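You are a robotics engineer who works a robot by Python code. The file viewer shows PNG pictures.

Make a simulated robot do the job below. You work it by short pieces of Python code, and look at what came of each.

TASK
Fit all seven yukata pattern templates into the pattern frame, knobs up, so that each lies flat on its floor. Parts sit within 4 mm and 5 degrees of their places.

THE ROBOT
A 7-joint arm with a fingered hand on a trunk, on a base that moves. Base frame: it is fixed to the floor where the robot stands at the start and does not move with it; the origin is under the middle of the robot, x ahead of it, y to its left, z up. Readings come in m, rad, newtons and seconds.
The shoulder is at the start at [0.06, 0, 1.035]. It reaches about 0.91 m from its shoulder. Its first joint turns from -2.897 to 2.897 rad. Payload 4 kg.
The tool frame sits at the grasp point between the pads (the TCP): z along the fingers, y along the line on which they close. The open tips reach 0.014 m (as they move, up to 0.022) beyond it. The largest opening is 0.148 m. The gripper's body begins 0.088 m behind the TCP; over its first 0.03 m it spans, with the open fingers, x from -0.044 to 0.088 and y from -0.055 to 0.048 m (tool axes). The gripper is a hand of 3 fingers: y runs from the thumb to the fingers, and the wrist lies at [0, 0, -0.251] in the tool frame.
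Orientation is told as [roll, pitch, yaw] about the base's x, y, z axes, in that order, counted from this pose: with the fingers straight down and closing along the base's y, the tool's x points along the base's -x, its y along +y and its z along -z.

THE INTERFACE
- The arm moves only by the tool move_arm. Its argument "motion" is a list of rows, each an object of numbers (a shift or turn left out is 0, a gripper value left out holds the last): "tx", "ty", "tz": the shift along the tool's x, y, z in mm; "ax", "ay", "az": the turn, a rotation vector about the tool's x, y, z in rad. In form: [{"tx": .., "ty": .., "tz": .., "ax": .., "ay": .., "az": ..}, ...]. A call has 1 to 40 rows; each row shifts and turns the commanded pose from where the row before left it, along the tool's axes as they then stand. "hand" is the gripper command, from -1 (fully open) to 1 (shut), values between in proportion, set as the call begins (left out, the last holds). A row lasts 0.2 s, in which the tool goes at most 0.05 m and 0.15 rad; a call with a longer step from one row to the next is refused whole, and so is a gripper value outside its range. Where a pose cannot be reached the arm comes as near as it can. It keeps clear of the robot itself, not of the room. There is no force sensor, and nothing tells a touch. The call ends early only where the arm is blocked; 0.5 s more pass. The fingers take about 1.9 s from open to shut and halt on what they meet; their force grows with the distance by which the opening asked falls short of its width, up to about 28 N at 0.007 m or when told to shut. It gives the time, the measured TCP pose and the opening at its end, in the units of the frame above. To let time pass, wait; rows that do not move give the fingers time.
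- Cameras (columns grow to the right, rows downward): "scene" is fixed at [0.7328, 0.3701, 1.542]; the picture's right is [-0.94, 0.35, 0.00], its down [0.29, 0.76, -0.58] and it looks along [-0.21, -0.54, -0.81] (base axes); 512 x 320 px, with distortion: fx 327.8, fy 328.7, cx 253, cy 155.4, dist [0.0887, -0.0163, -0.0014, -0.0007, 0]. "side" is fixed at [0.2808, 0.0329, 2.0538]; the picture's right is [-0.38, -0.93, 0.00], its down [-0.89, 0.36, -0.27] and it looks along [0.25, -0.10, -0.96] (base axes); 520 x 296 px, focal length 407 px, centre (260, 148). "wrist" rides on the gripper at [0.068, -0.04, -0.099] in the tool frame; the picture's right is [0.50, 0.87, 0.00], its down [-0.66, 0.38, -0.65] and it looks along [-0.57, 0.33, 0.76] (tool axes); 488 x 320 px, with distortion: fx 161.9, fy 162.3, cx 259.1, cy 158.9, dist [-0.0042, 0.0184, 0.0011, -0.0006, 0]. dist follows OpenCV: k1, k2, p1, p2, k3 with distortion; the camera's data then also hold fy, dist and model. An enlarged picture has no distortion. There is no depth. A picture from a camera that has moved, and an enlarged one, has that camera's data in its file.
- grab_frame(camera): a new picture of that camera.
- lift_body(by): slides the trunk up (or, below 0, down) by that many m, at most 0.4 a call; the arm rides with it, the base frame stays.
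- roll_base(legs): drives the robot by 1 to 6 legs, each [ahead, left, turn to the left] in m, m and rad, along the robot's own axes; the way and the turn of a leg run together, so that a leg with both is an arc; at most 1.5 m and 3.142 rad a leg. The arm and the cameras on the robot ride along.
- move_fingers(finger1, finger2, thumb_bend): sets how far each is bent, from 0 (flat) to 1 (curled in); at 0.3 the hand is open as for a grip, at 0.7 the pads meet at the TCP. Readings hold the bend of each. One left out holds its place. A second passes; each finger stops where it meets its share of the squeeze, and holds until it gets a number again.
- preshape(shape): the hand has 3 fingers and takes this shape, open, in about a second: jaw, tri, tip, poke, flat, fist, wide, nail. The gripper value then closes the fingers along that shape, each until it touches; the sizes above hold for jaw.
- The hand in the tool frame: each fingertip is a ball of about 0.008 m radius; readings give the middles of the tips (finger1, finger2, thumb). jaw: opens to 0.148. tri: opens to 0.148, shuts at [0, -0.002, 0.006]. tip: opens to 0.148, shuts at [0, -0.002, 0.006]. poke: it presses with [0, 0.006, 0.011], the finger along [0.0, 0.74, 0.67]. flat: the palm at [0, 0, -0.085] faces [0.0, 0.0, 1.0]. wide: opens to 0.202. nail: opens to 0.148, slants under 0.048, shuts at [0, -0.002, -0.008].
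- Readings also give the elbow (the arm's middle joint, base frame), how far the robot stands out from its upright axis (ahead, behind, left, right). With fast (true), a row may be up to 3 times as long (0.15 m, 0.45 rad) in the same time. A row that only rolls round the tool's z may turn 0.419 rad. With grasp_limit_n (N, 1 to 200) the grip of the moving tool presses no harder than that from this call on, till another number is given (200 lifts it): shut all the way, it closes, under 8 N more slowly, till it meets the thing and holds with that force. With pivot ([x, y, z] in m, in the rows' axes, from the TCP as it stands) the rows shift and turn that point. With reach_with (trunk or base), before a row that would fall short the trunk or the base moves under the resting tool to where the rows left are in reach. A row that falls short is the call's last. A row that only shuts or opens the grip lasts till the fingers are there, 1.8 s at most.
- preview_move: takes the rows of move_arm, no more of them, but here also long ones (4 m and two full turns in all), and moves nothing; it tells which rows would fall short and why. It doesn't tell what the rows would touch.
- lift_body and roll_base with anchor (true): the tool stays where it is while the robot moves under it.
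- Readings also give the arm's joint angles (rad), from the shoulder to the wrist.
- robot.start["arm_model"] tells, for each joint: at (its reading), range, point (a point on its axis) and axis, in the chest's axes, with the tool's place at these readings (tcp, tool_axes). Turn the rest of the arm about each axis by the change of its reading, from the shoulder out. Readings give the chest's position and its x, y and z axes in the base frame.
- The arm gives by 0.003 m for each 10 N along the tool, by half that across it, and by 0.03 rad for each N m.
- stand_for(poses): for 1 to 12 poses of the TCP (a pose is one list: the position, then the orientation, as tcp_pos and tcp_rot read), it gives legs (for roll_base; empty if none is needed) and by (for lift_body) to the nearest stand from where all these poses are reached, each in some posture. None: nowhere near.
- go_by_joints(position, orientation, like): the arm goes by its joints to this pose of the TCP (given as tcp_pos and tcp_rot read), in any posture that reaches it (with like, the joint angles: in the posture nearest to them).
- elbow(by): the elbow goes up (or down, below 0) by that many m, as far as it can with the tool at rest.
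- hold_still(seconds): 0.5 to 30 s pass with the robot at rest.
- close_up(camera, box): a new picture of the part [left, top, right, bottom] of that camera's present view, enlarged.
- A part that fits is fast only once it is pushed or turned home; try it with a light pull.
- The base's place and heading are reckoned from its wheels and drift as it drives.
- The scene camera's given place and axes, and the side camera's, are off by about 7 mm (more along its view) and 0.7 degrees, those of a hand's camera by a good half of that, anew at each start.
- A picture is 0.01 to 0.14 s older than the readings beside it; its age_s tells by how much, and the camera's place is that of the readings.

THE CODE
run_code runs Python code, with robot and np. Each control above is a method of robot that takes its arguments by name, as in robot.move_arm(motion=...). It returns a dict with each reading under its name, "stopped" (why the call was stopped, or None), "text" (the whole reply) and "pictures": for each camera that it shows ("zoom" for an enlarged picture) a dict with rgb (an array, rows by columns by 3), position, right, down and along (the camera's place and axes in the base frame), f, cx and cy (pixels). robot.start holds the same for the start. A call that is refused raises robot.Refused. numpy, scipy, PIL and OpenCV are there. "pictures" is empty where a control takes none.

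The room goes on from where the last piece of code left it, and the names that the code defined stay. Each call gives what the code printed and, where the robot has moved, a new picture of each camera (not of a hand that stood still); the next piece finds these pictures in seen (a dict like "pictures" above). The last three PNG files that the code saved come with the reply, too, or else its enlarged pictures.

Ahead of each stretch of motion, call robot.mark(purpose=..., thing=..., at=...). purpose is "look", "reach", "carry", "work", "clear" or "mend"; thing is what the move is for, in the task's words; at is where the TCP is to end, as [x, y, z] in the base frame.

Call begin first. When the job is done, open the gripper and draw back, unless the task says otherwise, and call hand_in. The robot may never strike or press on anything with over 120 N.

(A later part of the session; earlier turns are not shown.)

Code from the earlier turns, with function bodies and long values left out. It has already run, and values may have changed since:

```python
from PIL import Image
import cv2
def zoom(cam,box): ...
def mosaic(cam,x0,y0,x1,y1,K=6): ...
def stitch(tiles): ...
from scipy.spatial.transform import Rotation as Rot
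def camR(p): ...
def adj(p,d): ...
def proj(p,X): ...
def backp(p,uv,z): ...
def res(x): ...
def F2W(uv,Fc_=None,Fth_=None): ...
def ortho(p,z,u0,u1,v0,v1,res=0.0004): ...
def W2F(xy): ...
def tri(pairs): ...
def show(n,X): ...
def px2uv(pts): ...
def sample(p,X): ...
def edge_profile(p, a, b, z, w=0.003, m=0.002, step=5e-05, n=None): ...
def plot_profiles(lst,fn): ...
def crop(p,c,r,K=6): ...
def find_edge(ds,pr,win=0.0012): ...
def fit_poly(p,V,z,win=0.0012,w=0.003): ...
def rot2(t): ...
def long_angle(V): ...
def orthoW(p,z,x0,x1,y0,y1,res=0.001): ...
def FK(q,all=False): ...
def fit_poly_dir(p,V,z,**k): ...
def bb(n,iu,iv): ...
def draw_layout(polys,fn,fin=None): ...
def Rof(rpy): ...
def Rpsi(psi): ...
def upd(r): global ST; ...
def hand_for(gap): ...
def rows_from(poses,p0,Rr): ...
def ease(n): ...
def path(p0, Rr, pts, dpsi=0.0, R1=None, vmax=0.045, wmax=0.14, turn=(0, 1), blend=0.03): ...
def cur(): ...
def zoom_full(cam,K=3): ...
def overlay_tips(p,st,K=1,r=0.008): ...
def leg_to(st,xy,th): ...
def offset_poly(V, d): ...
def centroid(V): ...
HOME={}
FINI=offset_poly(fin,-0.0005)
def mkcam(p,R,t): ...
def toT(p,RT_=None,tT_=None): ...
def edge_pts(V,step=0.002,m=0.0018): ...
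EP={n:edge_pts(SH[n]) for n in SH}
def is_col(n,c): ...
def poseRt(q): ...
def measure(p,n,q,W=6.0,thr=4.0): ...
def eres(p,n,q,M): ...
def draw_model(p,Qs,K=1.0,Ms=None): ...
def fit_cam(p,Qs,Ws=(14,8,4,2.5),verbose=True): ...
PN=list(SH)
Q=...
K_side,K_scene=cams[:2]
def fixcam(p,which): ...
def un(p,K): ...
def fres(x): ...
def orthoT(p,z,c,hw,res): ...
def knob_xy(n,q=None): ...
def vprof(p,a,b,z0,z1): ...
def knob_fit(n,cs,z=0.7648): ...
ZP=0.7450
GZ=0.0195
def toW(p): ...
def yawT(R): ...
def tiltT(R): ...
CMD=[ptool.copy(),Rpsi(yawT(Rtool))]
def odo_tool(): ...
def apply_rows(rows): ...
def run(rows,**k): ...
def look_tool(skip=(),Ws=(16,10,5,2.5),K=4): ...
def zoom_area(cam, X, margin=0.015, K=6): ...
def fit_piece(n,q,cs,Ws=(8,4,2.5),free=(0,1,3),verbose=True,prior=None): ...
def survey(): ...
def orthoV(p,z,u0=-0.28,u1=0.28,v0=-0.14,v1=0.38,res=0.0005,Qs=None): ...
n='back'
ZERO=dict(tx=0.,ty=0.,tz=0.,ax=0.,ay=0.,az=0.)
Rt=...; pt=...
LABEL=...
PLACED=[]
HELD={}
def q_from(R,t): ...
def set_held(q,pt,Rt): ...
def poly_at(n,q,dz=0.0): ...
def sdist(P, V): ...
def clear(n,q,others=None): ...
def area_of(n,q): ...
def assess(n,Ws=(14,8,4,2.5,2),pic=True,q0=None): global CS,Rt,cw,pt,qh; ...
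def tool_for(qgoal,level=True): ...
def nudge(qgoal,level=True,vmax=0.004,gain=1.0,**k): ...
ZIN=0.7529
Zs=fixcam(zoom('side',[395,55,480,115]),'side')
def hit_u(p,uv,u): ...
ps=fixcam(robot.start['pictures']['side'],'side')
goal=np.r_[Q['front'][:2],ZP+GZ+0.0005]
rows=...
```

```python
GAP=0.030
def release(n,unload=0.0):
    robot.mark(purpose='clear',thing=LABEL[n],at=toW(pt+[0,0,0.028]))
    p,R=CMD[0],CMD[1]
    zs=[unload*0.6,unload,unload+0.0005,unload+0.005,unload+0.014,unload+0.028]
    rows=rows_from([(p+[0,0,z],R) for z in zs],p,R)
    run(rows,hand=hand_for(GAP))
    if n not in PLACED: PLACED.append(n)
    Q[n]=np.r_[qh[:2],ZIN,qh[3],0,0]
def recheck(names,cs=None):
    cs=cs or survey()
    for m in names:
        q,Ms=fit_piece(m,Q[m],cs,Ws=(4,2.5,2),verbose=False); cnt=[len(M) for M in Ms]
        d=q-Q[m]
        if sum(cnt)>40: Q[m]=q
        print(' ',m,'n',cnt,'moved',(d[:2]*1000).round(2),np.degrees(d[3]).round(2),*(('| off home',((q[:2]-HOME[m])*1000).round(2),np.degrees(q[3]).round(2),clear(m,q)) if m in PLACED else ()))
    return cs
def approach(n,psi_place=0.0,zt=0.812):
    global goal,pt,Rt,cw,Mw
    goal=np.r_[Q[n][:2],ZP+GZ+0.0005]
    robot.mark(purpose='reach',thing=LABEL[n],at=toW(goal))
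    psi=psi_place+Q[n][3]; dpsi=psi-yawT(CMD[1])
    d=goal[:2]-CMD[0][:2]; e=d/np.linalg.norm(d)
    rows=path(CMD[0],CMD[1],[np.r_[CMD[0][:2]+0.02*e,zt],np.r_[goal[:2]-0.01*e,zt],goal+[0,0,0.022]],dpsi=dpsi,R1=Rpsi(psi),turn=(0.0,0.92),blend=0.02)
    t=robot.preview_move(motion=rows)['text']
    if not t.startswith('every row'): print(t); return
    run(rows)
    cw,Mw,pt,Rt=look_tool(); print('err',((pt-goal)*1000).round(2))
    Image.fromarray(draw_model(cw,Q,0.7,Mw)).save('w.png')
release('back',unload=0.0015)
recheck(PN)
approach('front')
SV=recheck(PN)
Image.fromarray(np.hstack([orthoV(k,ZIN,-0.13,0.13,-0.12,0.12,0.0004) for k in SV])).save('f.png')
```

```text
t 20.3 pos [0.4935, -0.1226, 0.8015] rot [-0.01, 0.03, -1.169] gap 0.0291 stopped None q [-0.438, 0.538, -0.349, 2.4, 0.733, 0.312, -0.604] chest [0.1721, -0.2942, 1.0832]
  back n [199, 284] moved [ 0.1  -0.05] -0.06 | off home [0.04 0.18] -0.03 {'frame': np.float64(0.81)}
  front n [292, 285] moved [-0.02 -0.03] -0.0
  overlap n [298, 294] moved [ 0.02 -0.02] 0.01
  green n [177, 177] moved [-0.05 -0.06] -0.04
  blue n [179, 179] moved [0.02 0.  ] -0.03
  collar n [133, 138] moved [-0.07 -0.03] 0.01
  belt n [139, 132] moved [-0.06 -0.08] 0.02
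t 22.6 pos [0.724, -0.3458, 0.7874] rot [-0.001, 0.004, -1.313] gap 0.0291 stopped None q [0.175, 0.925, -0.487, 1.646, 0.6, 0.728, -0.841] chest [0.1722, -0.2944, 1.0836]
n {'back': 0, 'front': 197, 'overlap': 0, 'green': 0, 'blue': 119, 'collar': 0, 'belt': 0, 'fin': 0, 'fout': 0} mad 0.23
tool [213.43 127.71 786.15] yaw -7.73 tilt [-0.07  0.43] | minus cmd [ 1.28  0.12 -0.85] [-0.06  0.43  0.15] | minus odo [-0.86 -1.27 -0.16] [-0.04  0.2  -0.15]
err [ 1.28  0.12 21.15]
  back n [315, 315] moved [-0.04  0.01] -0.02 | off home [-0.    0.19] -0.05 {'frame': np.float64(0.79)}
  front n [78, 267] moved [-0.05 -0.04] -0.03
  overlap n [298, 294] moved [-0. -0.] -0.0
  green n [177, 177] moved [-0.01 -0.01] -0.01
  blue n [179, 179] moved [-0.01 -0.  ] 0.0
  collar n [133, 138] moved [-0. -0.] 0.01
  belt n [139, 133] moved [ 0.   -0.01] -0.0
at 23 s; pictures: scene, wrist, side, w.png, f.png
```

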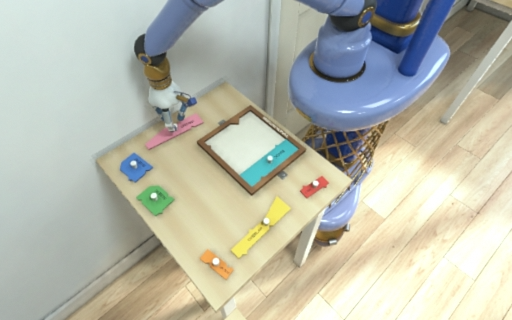

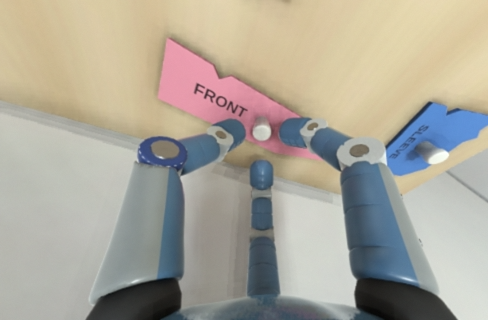

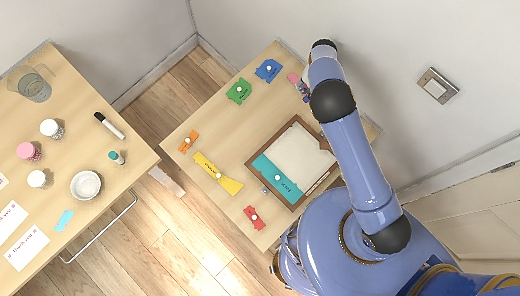

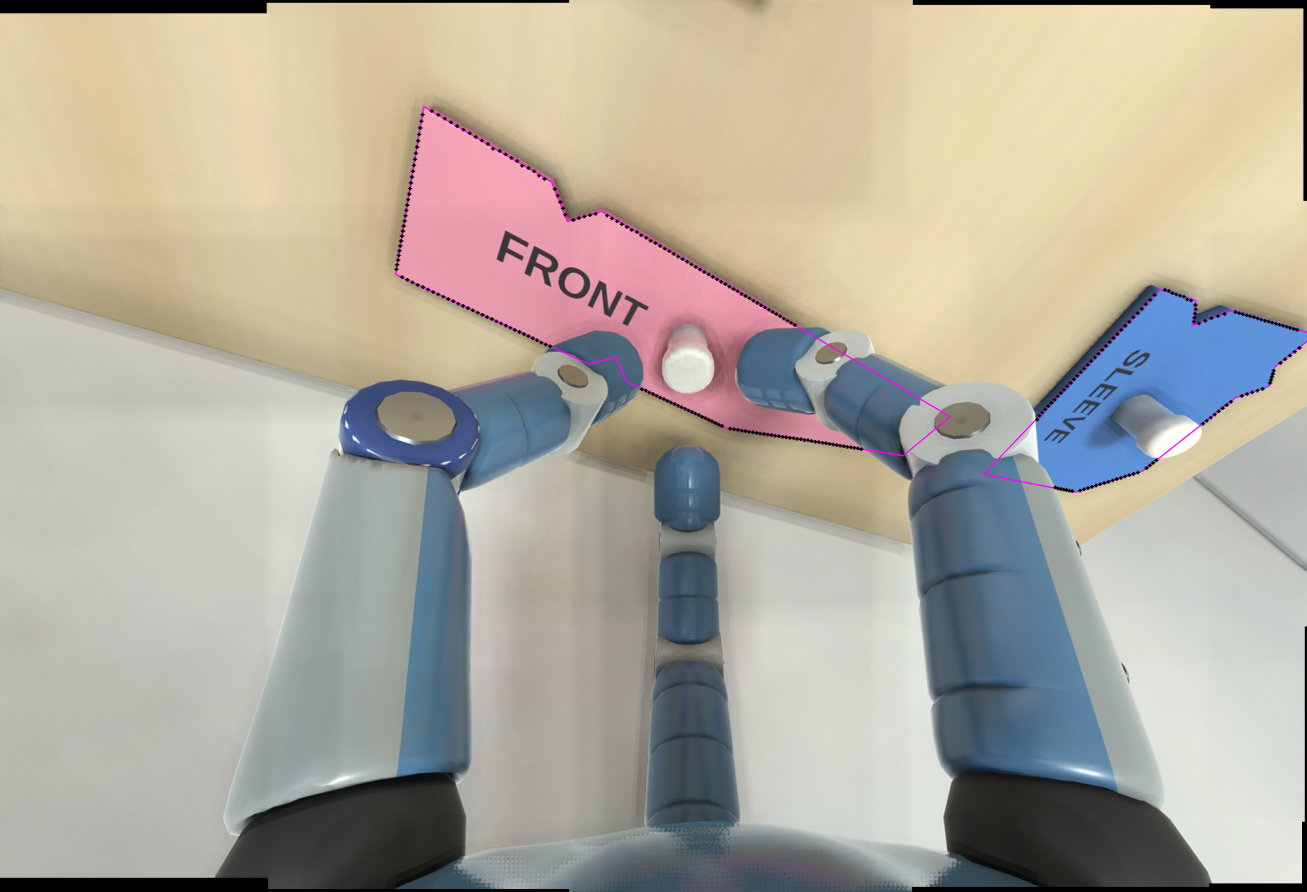

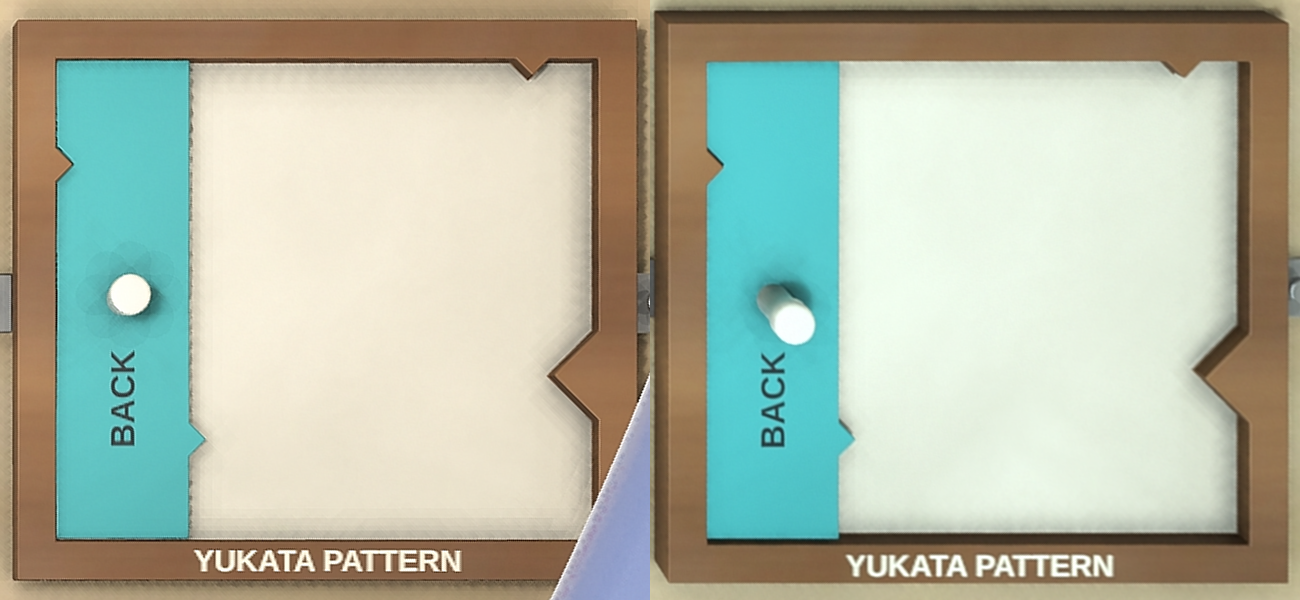

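```python
fit_piece('back',Q['back'],SV,Ws=(3,2),free=range(6))
def grasp(n):
    global pt,Rt,cw
    assert np.linalg.norm((pt-goal)[:2])<0.005 and len(Mw[n])>40
    run(path(CMD[0],CMD[1],[CMD[0]+(goal-pt)*[0.8,0.8,1]],vmax=0.012))
    cw,M,pt,Rt=look_tool(); print('err',((pt-goal)*1000).round(2))
    assert np.linalg.norm((pt-goal)[:2])<0.003 and len(M[n])>40
    r=run([ZERO],hand=1.0,grasp_limit_n=12); print(r['fingertips'])
    assert 0.006<r['finger_gap']<0.018
    set_held(Q[n],pt,Rt)
def carry(n,off,zt=0.815,dpsi=None,ztop=0.7655):
    qg=np.r_[HOME[n]+off,ztop,0,0,0]; pg,Rg=tool_for(qg,False)
    robot.mark(purpose='carry',thing=LABEL[n],at=toW(np.r_[HOME[n],ZIN+0.02]))
    if dpsi is None: dpsi=-Q[n][3]
    rows=path(CMD[0],CMD[1],[np.r_[CMD[0][:2],zt],np.r_[pg[:2],zt],pg],dpsi=dpsi,turn=(0.1,0.9),blend=0.018,vmax=0.03)
    t=robot.preview_move(motion=rows)['text']
    if not t.startswith('every row'): print(t); return
    run(rows); return assess(n)
n='front'; grasp(n); q=carry(n,[0.0015,0])
```

```text
back [-81.15   0.24 753.25] [0.01 0.17 0.65] n [315, 315] mad [0.44, 0.1]
t 23.4 pos [0.7217, -0.3445, 0.7667] rot [0.001, 0.005, -1.316] gap 0.0291 stopped None q [0.169, 0.97, -0.489, 1.644, 0.654, 0.696, -0.876] chest [0.1732, -0.2953, 1.0832]
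n {'back': 0, 'front': 180, 'overlap': 0, 'green': 0, 'blue': 97, 'collar': 0, 'belt': 0, 'fin': 0, 'fout': 0} mad 0.28
tool [210.98 126.95 765.76] yaw -7.95 tilt [-0.09  0.03] | minus cmd [-0.15 -0.55 -0.09] [-0.09  0.03 -0.07] | minus odo [-1.23 -0.39  0.15] [-0.18 -0.25 -0.2 ]
err [-1.17 -0.64  0.76]
t 24.7 pos [0.7218, -0.3441, 0.7667] rot [0.003, 0.002, -1.314] gap 0.011 stopped None q [0.169, 0.97, -0.489, 1.644, 0.653, 0.696, -0.876] chest [0.1733, -0.2951, 1.0832]
[[0.0109, 0.0074, 0.0059], [-0.0118, 0.0076, 0.0056], [0.0003, -0.0119, 0.0067]]
t 28.0 pos [0.5037, -0.1713, 0.7889] rot [-0.002, 0.001, -1.176] gap 0.0117 stopped None q [-0.25, 0.564, -0.288, 2.436, 0.766, 0.223, -0.773] chest [0.1704, -0.2943, 1.0834]
tool [-31.07  -8.68 786.81] yaw 0.19 tilt [-0.12  0.11] | minus cmd [-0.53  0.09  0.56] [-0.12  0.11  0.16]
front off home [ 1.29  0.24 13.39] yaw,tilts [ 1.36 -0.9  -0.81] n [162, 228, 186] 934 mad [0.31, 0.21, 0.19]
 in hand [-1.4   0.96 20.51] bottom z range 760.3 764.0 clear {'frame': np.float64(0.71), 'back': np.float64(-0.19)}
at 28 s; pictures: scene, wrist, side, w.png, f.png
```

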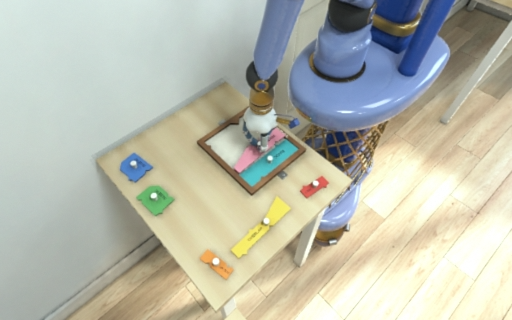

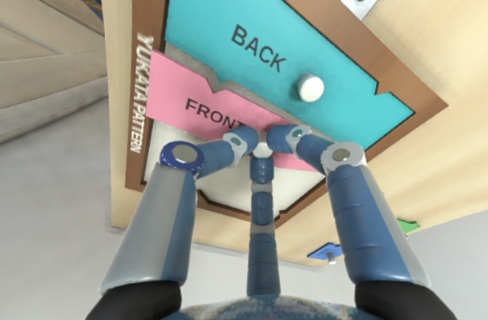

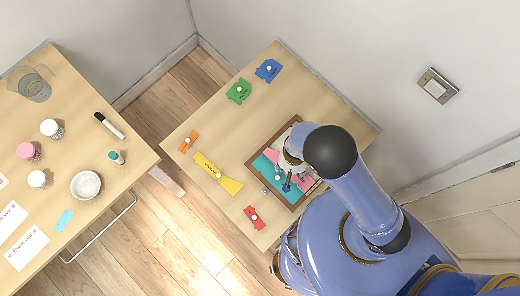

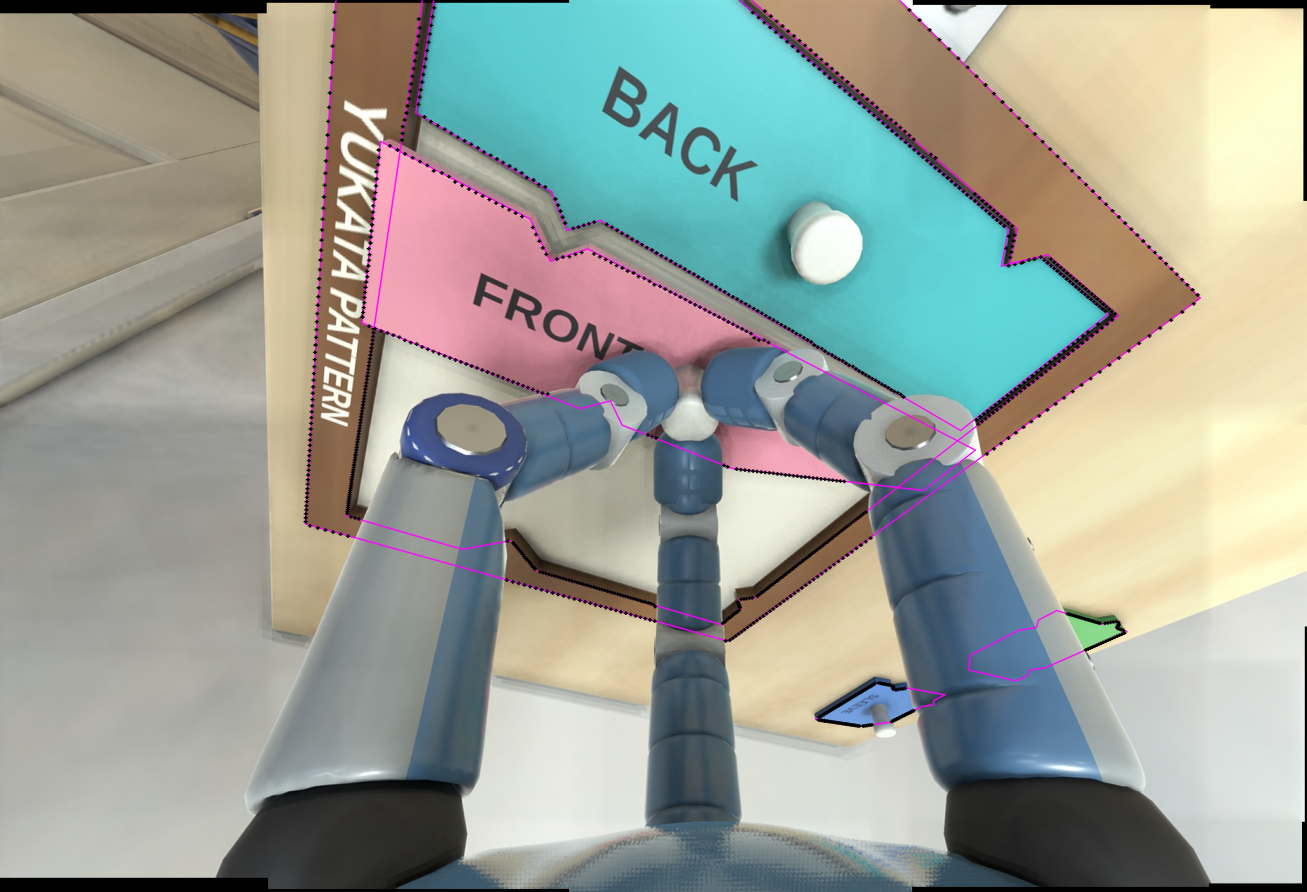

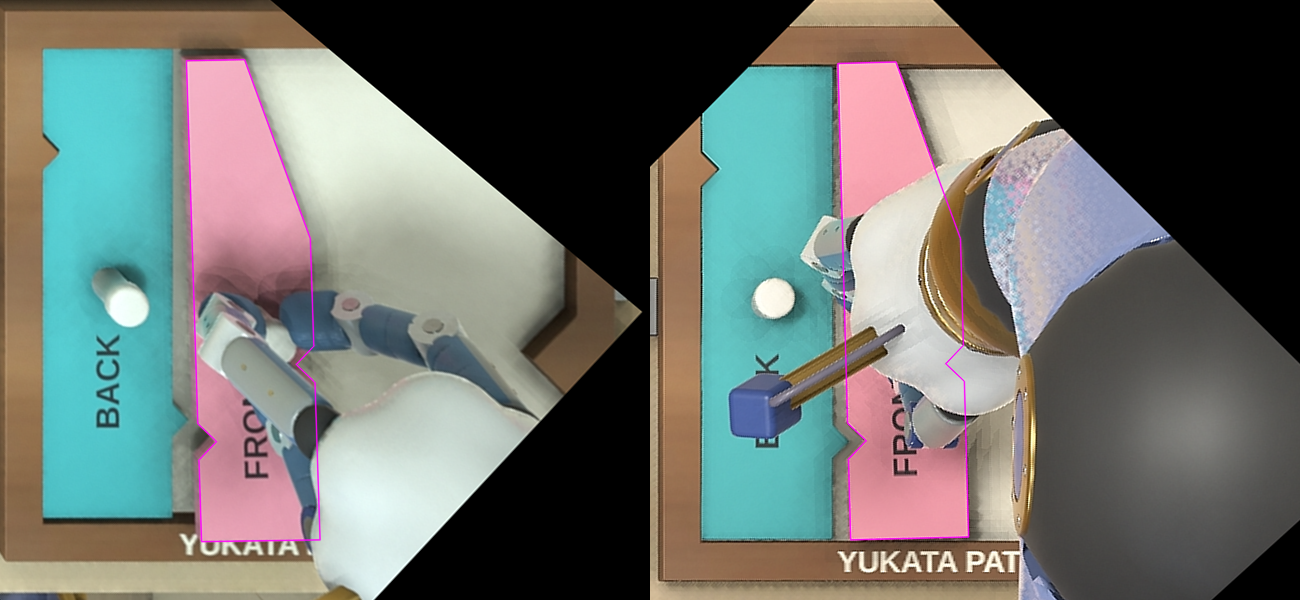

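```python
r=nudge(np.r_[HOME[n]+[0.0010,0.0001],0.7612,0,0,0])
q=assess(n)
```

```text
shift [-0.03 -0.43 -5.09] turn [ 0.91  0.8  -1.36]
t 28.8 pos [0.5039, -0.1727, 0.7823] rot [0.012, 0.015, -1.207] gap 0.0117 stopped None q [-0.169, 0.571, -0.213, 2.445, 0.815, 0.178, -0.808] chest [0.1705, -0.2945, 1.0834]
tool [-31.28  -8.48 781.51] yaw -1.62 tilt [0.71 0.86] | minus cmd [-0.71  0.73  0.35] [-0.21  0.07 -0.29]
front off home [0.92 0.61 7.93] yaw,tilts [-0.07 -0.07 -0.38] n [162, 224, 189] 902 mad [0.31, 0.37, 0.12]
 in hand [-1.48  0.88 20.67] bottom z range 756.6 757.1 clear {'frame': np.float64(0.37), 'back': np.float64(1.32)}
at 29 s; pictures: scene, wrist, side, w.png, f.png
```

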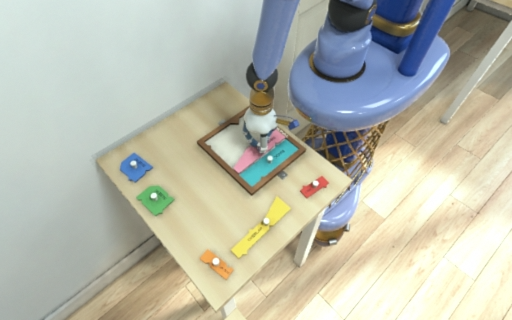

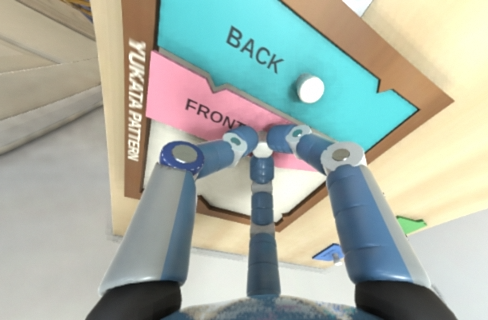

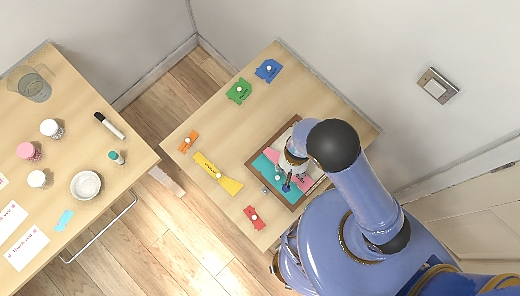

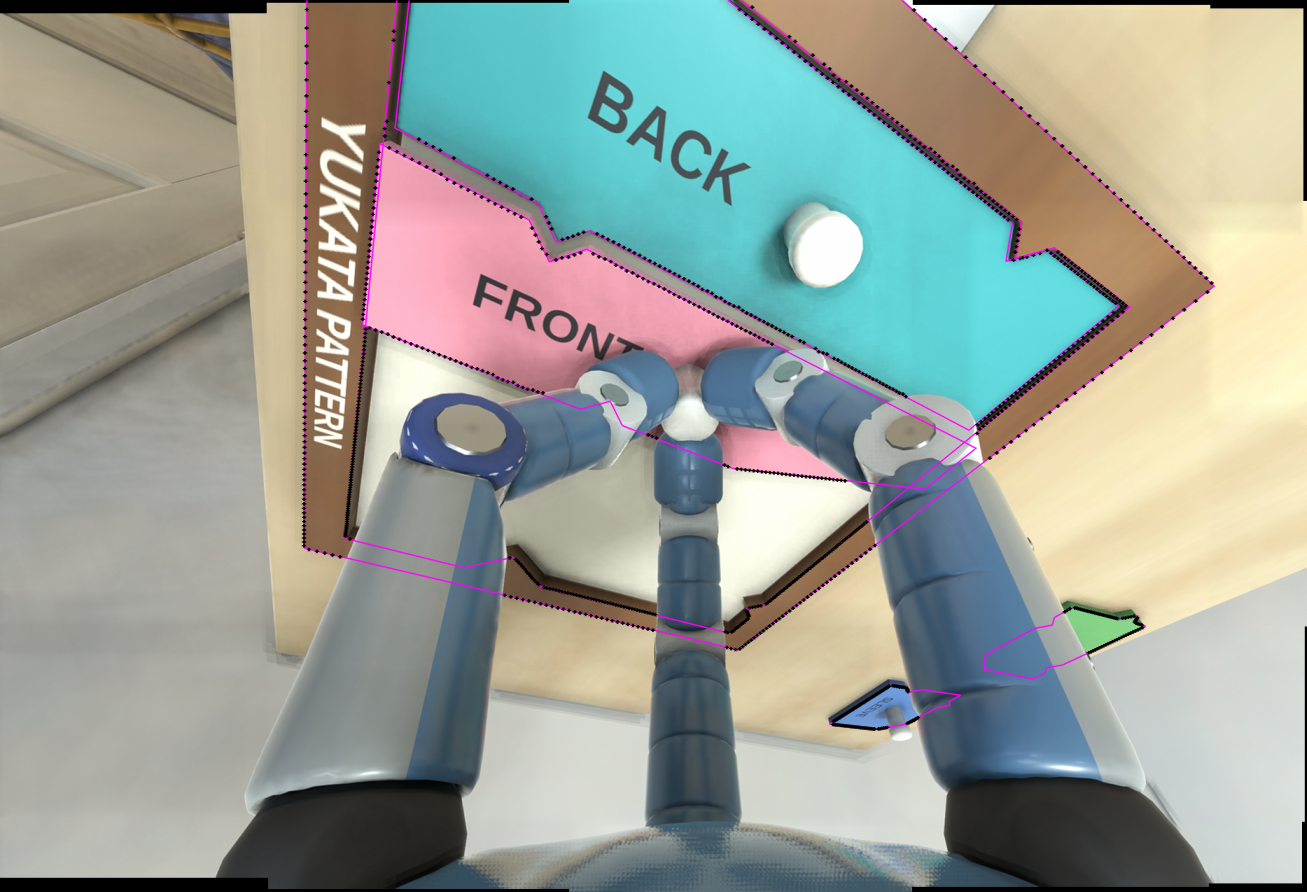

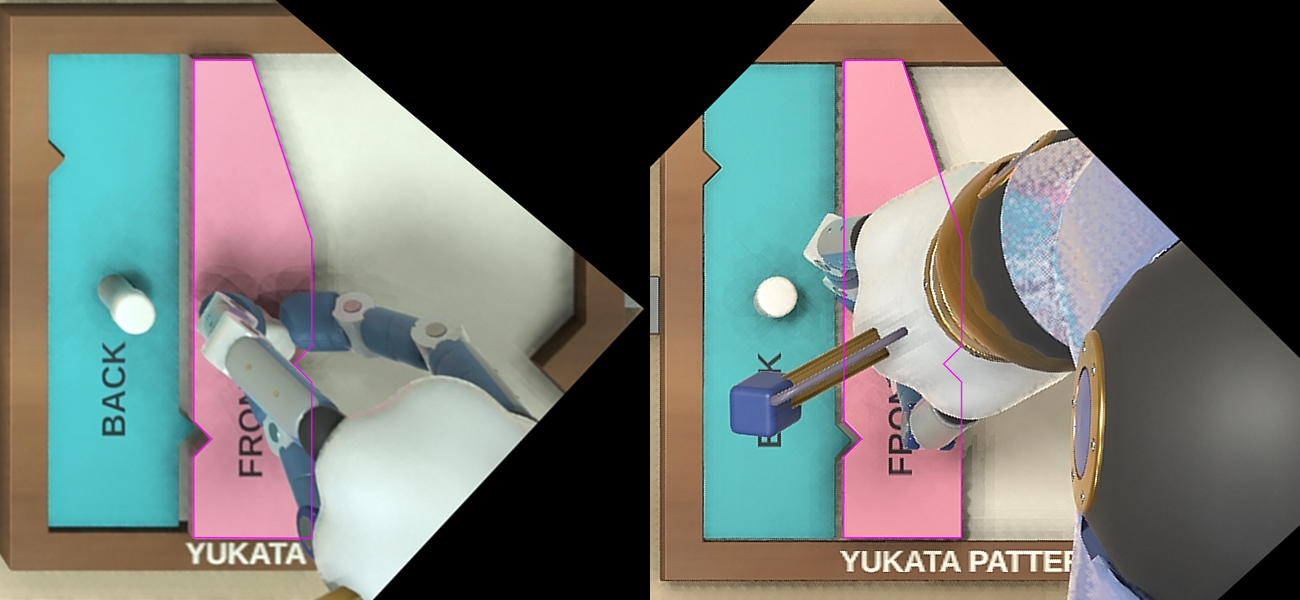

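```python
def settle(qgoal,first=(0.3,1.0),level=False):
    dR=np.array([0,0,qgoal[3]-qh[3]]) if not level else Rot.from_matrix(tool_for(qgoal)[1]@Rt.T).as_rotvec()
    pg=qgoal[:3]-Rot.from_rotvec(dR).as_matrix()@Rt@HELD['t']; d=pg-pt
    R1=Rot.from_rotvec(dR).as_matrix()@CMD[1]; p=CMD[0]
    print('shift',(d*1000).round(2),'turn',np.degrees(dR).round(2))
    a=np.r_[d[:2]*first,-0.0005]; poses=[(p+a,R1)]
    for s_,h in ((0.2,0.1),(0.5,0.5),(0.8,0.9),(1,1)): poses.append((p+a+(d-a)*[h,h,s_],R1))
    return run(rows_from(poses,p,CMD[1]))
r=settle(np.r_[HOME[n]+[0.0,0.0001],ZIN,0,0,0])
q=assess(n)
```

```text
shift [-0.92 -0.51 -7.93] turn [0.   0.   0.07]
t 30.1 pos [0.502, -0.172, 0.7751] rot [0.012, 0.015, -1.207] gap 0.0118 stopped None q [-0.122, 0.595, -0.164, 2.442, 0.833, 0.147, -0.831] chest [0.1704, -0.2945, 1.0834]
tool [-30.99  -9.25 773.46] yaw -1.53 tilt [0.71 0.97] | minus cmd [0.49 0.47 0.24] [-0.21  0.18 -0.27]
front off home [ 1.06 -0.04  0.43] yaw,tilts [0.03 0.12 0.38] n [161, 226, 189] 940 mad [0.48, 0.25, 0.2]
 in hand [-1.36  1.   20.12] bottom z range 749.0 749.7 clear {'frame': np.float64(0.95), 'back': np.float64(1.64)}
at 30 s; pictures: scene, wrist, side, w.png, f.png
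```

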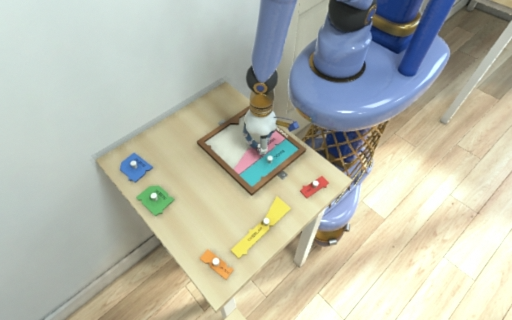

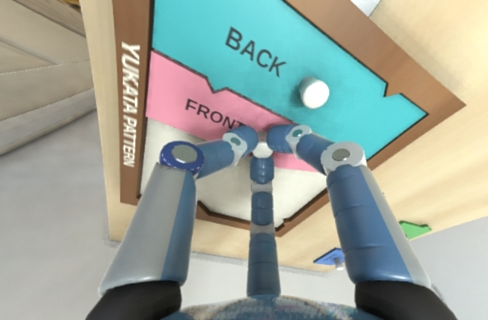

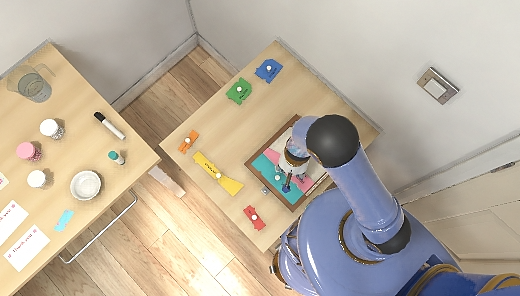

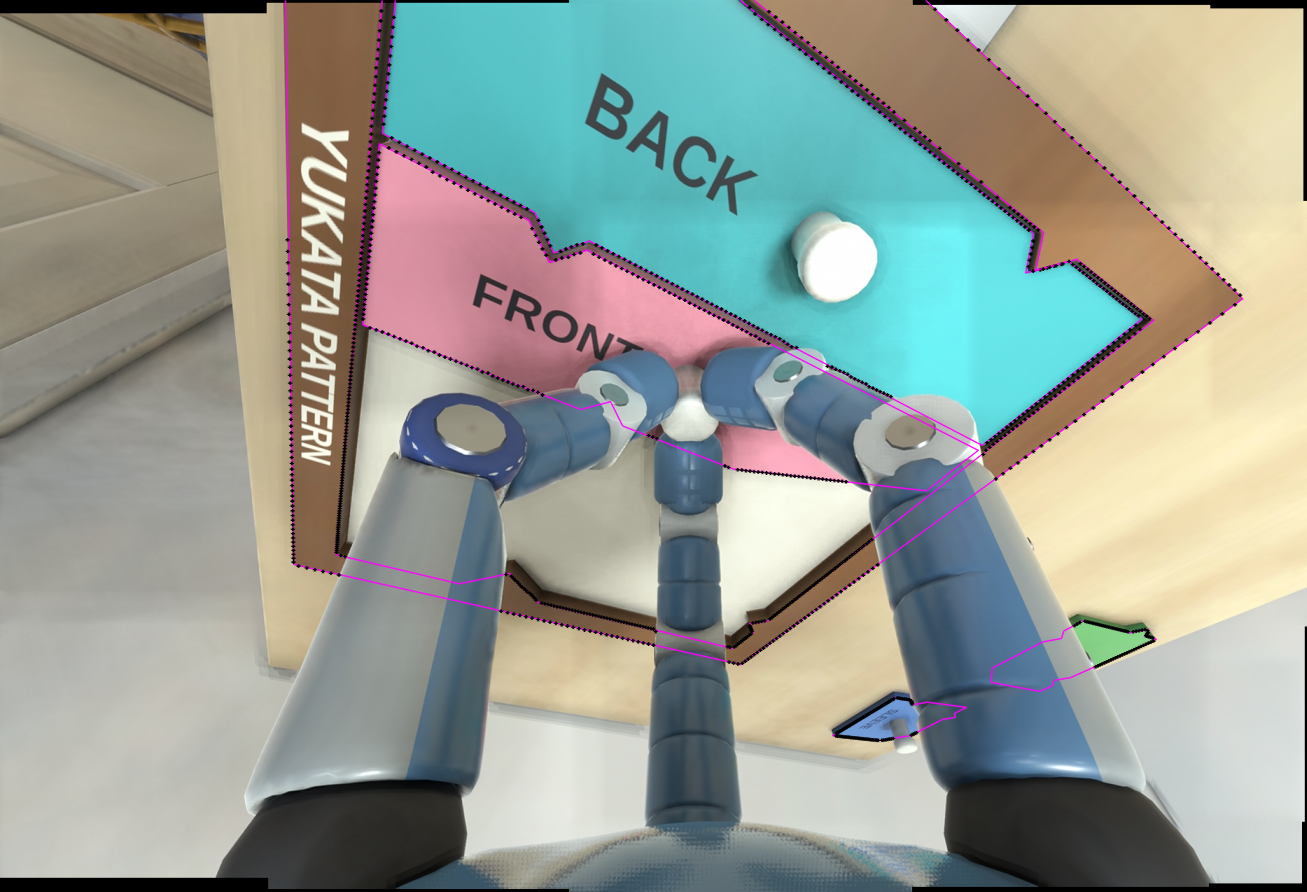

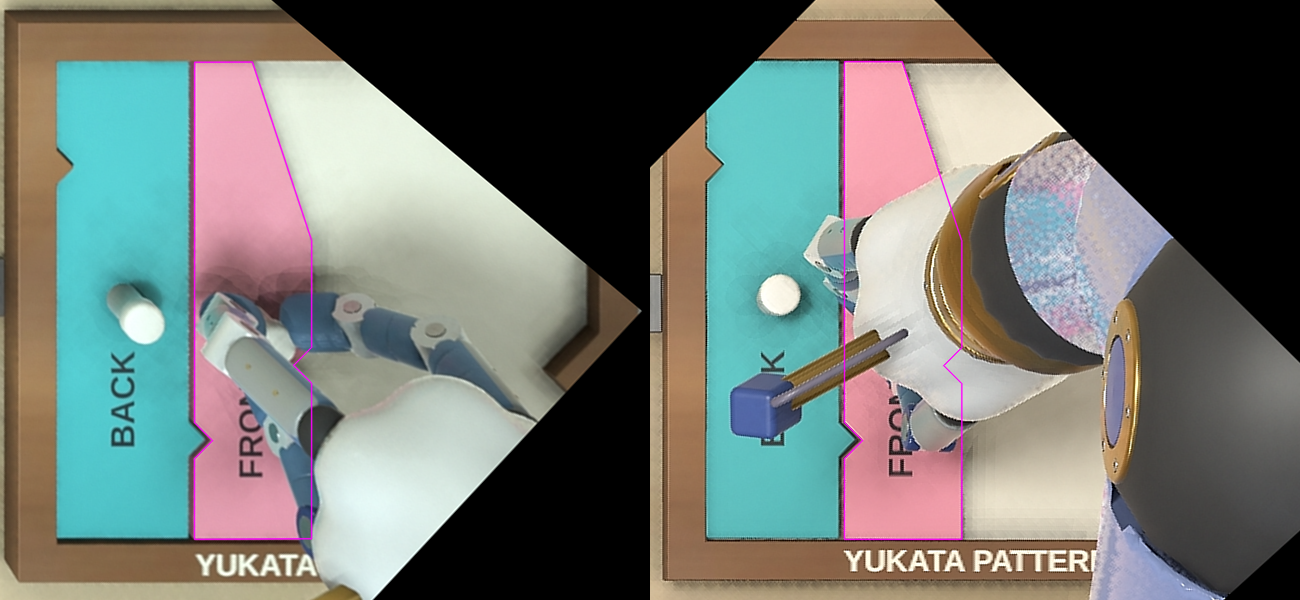

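```python
def slide(du,dv,dz=0.0,dyaw=0.0,nrows=2):
    p,R=CMD; d=np.array([du,dv,dz])/1000
    return run(rows_from([(p+d*s,Rot.from_rotvec([0,0,np.radians(dyaw)*s]).as_matrix()@R) for s in np.arange(1,nrows+1)/nrows],p,R))
slide(-1.4,0.05)
q=assess(n)
```

```text
t 30.8 pos [0.502, -0.1705, 0.7751] rot [0.012, 0.015, -1.207] gap 0.0118 stopped None q [-0.127, 0.595, -0.162, 2.443, 0.834, 0.143, -0.827] chest [0.1704, -0.2944, 1.0834]
tool [-32.89  -9.52 773.51] yaw -1.52 tilt [0.74 0.92] | minus cmd [-0.01  0.15  0.29] [-0.18  0.13 -0.26]
front off home [-0.68 -0.27  0.32] yaw,tilts [0.23 0.06 0.23] n [163, 223, 189] 926 mad [0.39, 0.29, 0.24]
 in hand [-1.5   1.03 20.29] bottom z range 749.0 749.4 clear {'frame': np.float64(0.64), 'back': np.float64(-0.2)}
at 31 s; pictures: scene, wrist, side, w.png, f.png
```

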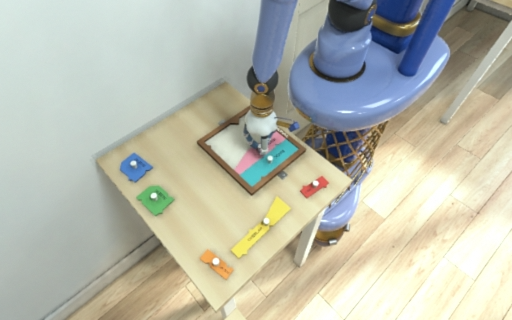

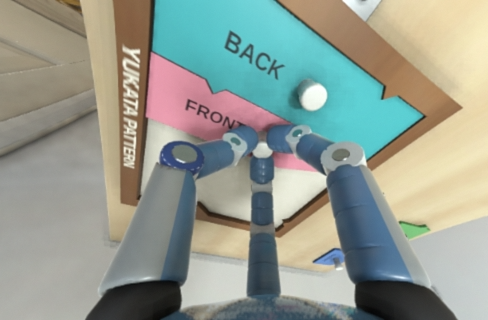

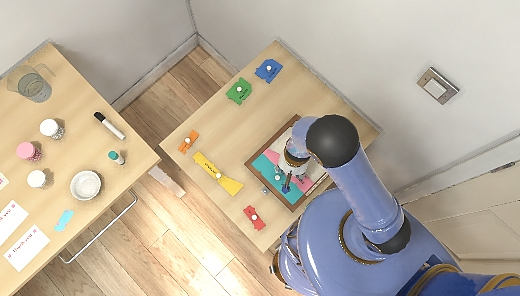

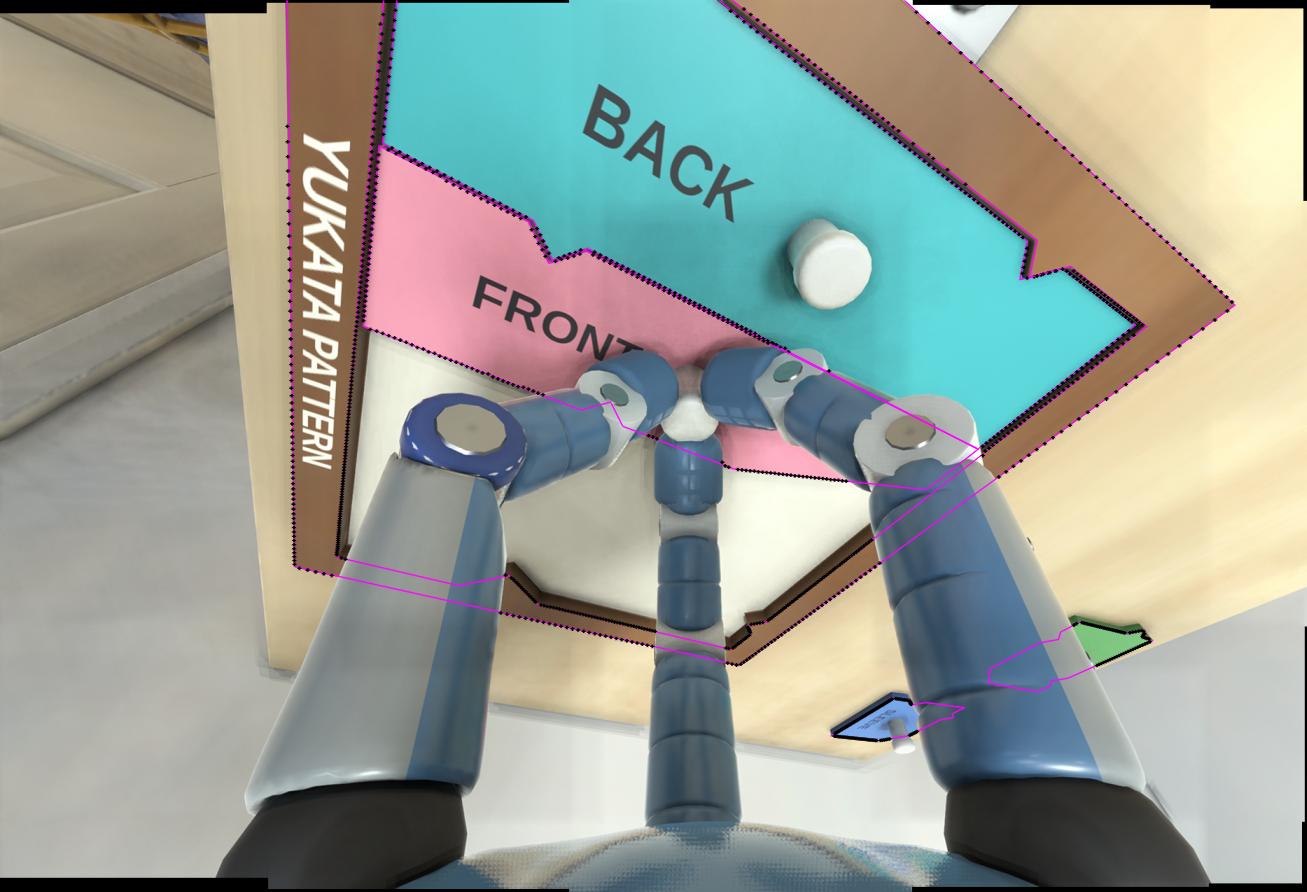

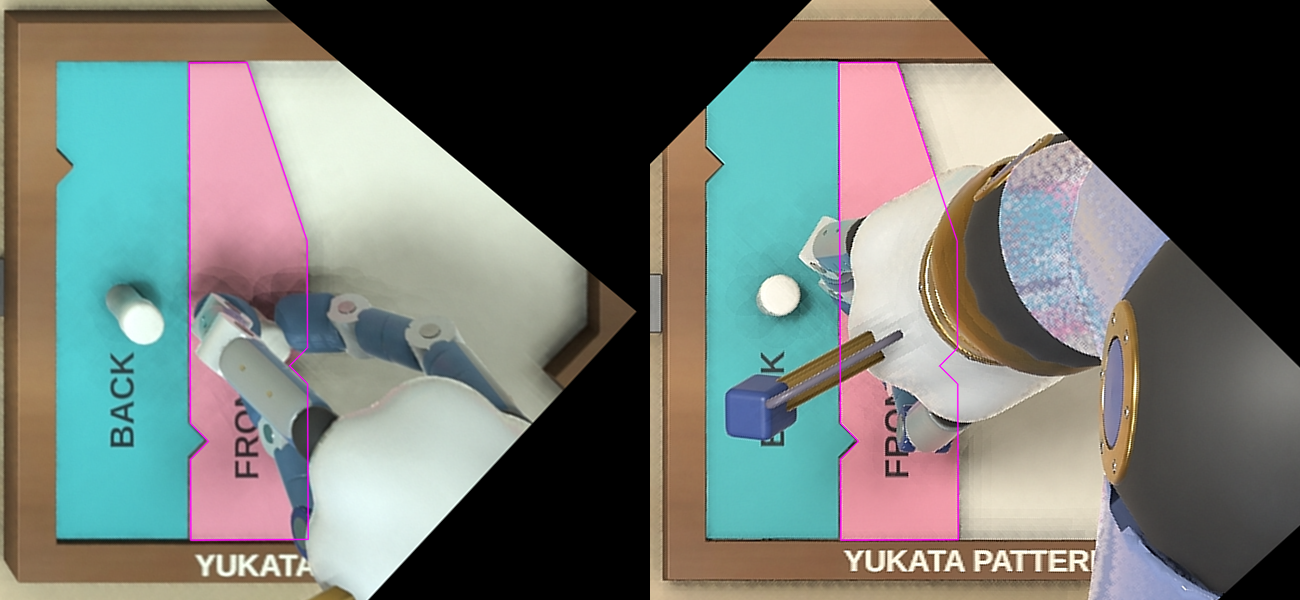

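```python
release('front')
Q['overlap'][3]+=2*np.pi if Q['overlap'][3]<0 else 0
recheck(['overlap'])
approach('overlap',psi_place=np.radians(-90))
SV=recheck(PN)
Image.fromarray(np.hstack([orthoV(k,ZIN,-0.13,0.13,-0.12,0.12,0.0004) for k in SV])).save('f.png')
```

```text
t 33.3 pos [0.5017, -0.1713, 0.8022] rot [0.014, 0.015, -1.207] gap 0.0305 stopped None q [-0.264, 0.51, -0.311, 2.459, 0.756, 0.244, -0.74] chest [0.1706, -0.2944, 1.0834]
  overlap n [298, 294] moved [ 0. -0.] 0.0
t 36.8 pos [0.5735, 0.0515, 0.7887] rot [-0.003, 0.003, 0.411] gap 0.0305 stopped None q [-0.483, 0.808, -0.129, 1.765, 0.171, 0.581, -1.361] chest [0.1705, -0.2944, 1.0836]
n {'back': 0, 'front': 0, 'overlap': 259, 'green': 0, 'blue': 0, 'collar': 93, 'belt': 0, 'fin': 0, 'fout': 7} mad 0.16
tool [-209.76  140.75  787.12] yaw 91.28 tilt [-0.3  -0.07] | minus cmd [0.75 0.46 0.12] [-0.3  -0.07 -0.02] | minus odo [ 0.66  0.91 -0.49] [-0.14  0.1   0.09]
err [ 0.75  0.46 22.12]
  back n [12, 83] moved [ 0.1  -0.36] 0.02 | off home [ 0.1  -0.17] -0.03 {'frame': np.float64(0.81), 'front': np.float64(-0.17)}
  front n [0, 119] moved [ 0.09 -0.42] -0.04 | off home [-0.59 -0.68] 0.2 {'frame': np.float64(0.24), 'back': np.float64(-0.11)}
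  overlap n [122, 178] moved [0.01 0.06] 0.03
  green n [177, 177] moved [0.01 0.01] 0.01
  blue n [179, 179] moved [0.01 0.  ] 0.0
  collar n [133, 138] moved [-0.    0.01] 0.01
  belt n [139, 132] moved [-0.  0.] 0.0
at 37 s; pictures: scene, wrist, side, w.png, f.png
```

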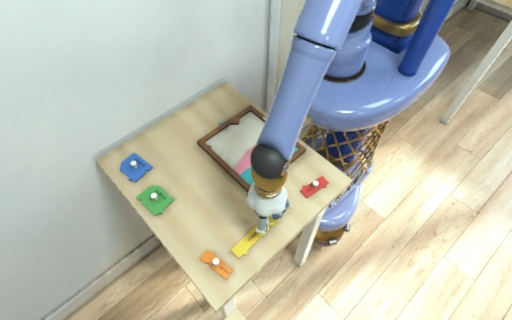

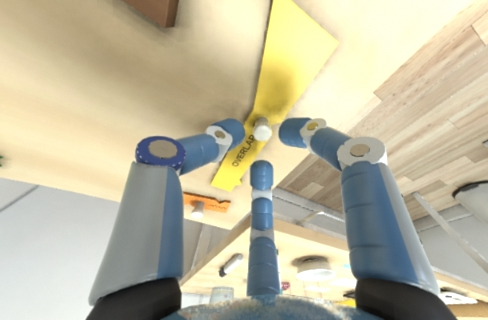

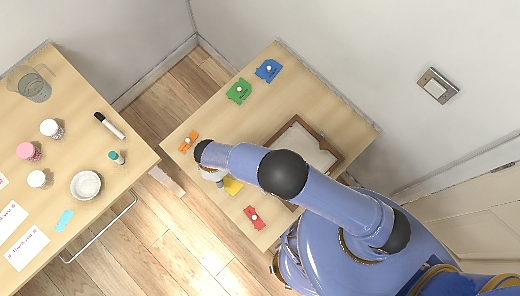

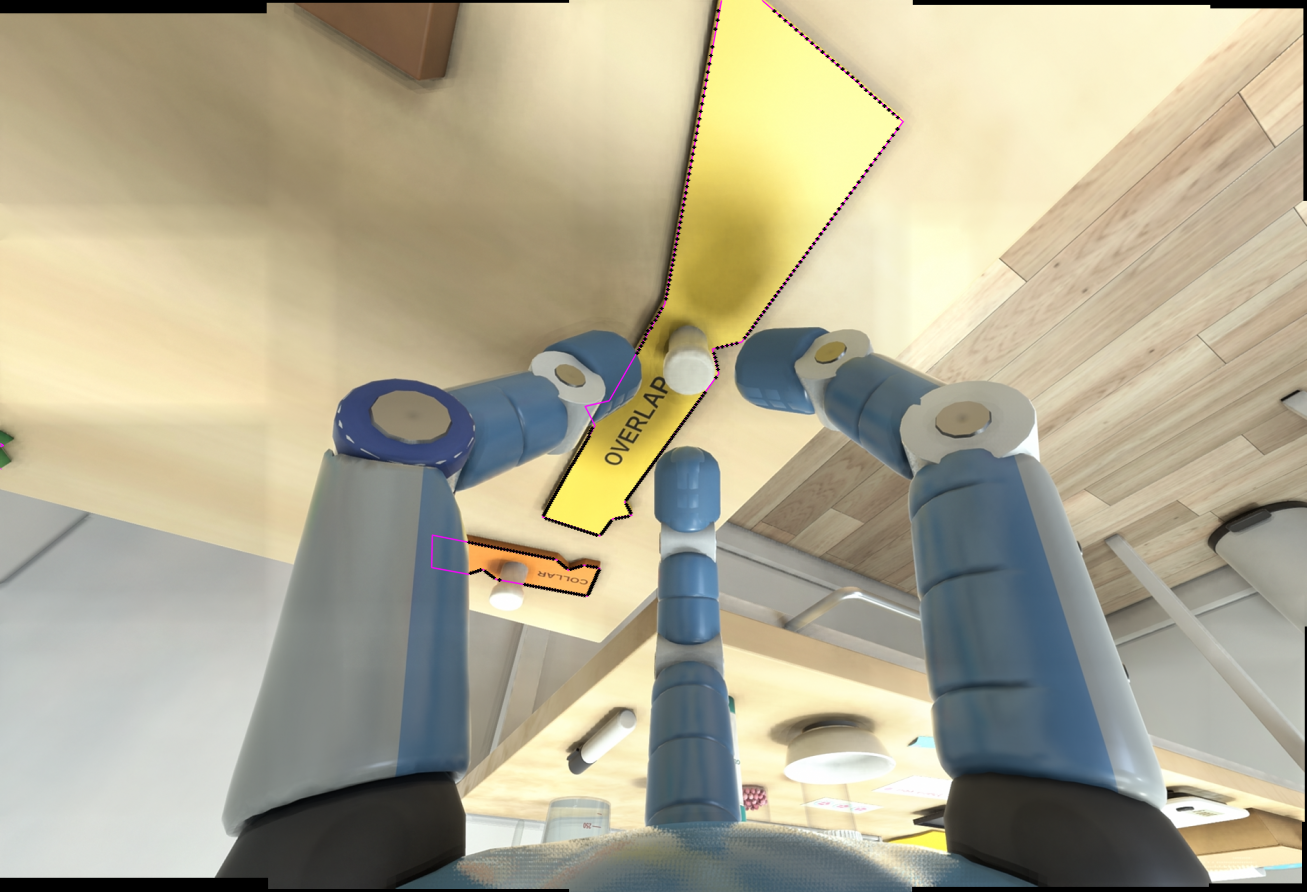

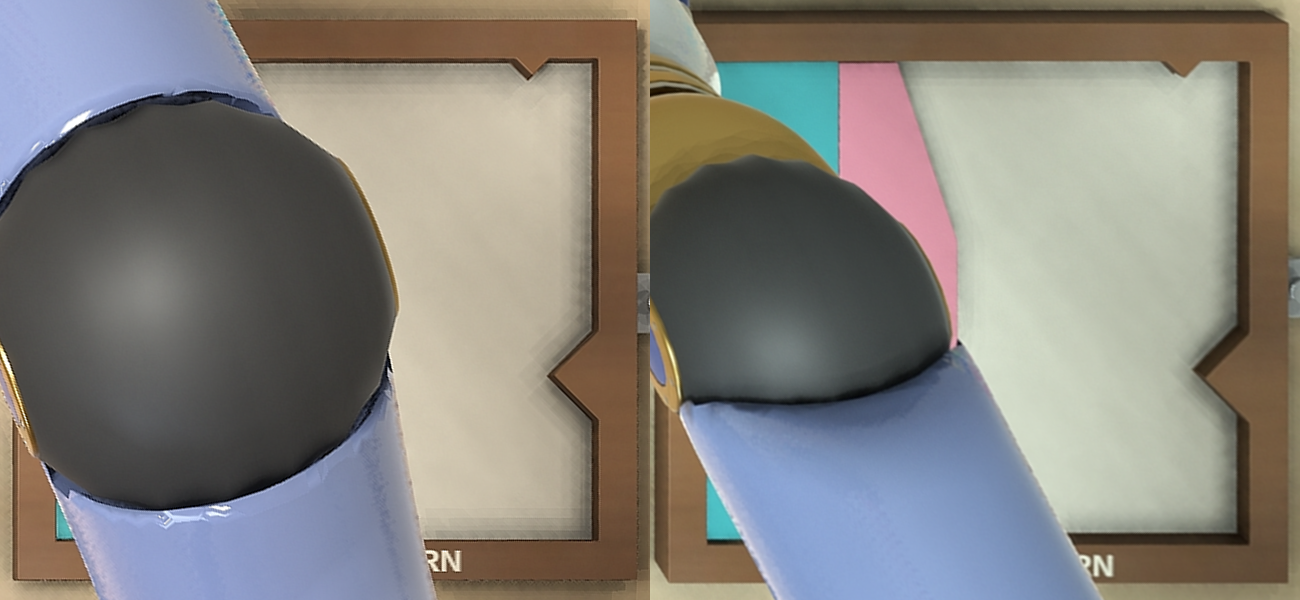

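```python
Q['back']=np.r_[HOME['back']+[0,0.00019],ZIN,np.radians(-0.05),0,0]; Q['front']=np.r_[HOME['front']+[-0.00068,-0.00027],ZIN,np.radians(0.23),0,0]
_measure=measure
def measure(p,n,q,W=6.0,thr=4.0):
    M=_measure(p,n,q,W,thr)
    if n in PN and len(M) and q[2]<0.7551 and abs(q[0])<0.11 and abs(q[1])<0.1:
        R,t=poseRt(q); X=EP[n][0][M[:,0].astype(int)]@R.T+t; d=p['position']-X; Y=X+d*((0.7551-X[:,2])/d[:,2])[:,None]
        M=M[sdist(Y[:,:2],FINI)<-0.0005]
    return M
ZIN=0.7531
for m in PLACED: Q[m][2]=ZIN
n='overlap'; grasp(n); q=carry(n,[0.001,0],ztop=0.7675)
```

```text
t 37.6 pos [0.5732, 0.0508, 0.7648] rot [-0.003, 0.001, 0.41] gap 0.0305 stopped None q [-0.473, 0.859, -0.117, 1.756, 0.173, 0.539, -1.363] chest [0.1704, -0.2944, 1.0836]
n {'back': 0, 'front': 0, 'overlap': 241, 'green': 0, 'blue': 0, 'collar': 83, 'belt': 0, 'fin': 0, 'fout': 4} mad 0.33
tool [-208.82  140.52  765.01] yaw 91.26 tilt [-0.28 -0.02] | minus cmd [2.3  0.6  0.12] [-0.28 -0.02 -0.03] | minus odo [1.07 1.23 1.3 ] [-0.22  0.15  0.13]
err [1.7  0.23 0.01]
t 39.1 pos [0.5731, 0.0511, 0.7647] rot [-0.001, -0.001, 0.41] gap 0.0134 stopped None q [-0.473, 0.859, -0.117, 1.756, 0.173, 0.538, -1.363] chest [0.1705, -0.2943, 1.0836]
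[[0.011, 0.0064, 0.0052], [-0.0119, 0.0069, 0.0057], [0.0004, -0.0128, 0.0051]]
t 45.7 pos [0.5419, -0.1965, 0.7883] rot [0.001, -0.003, -2.756] gap 0.0127 stopped None q [-0.508, 0.723, -0.712, 2.339, 1.148, 0.494, 0.387] chest [0.1704, -0.2944, 1.0836]
tool [  6.72  16.42 787.12] yaw -90.22 tilt [-0.22 -0.  ] | minus cmd [-0.58  0.45 -0.38] [-0.22 -0.   -0.19]
overlap off home [-1.21 -1.02 15.23] yaw,tilts [ 0.91 -0.16 -0.57] n [197, 210, 23] 843 mad [0.21, 0.21, 0.38]
 in hand [-1.37  0.07 18.79] bottom z range 763.7 764.8 clear {'frame': np.float64(-0.23), 'front': np.float64(-0.72)}
at 46 s; pictures: scene, wrist, side, w.png, f.png
```

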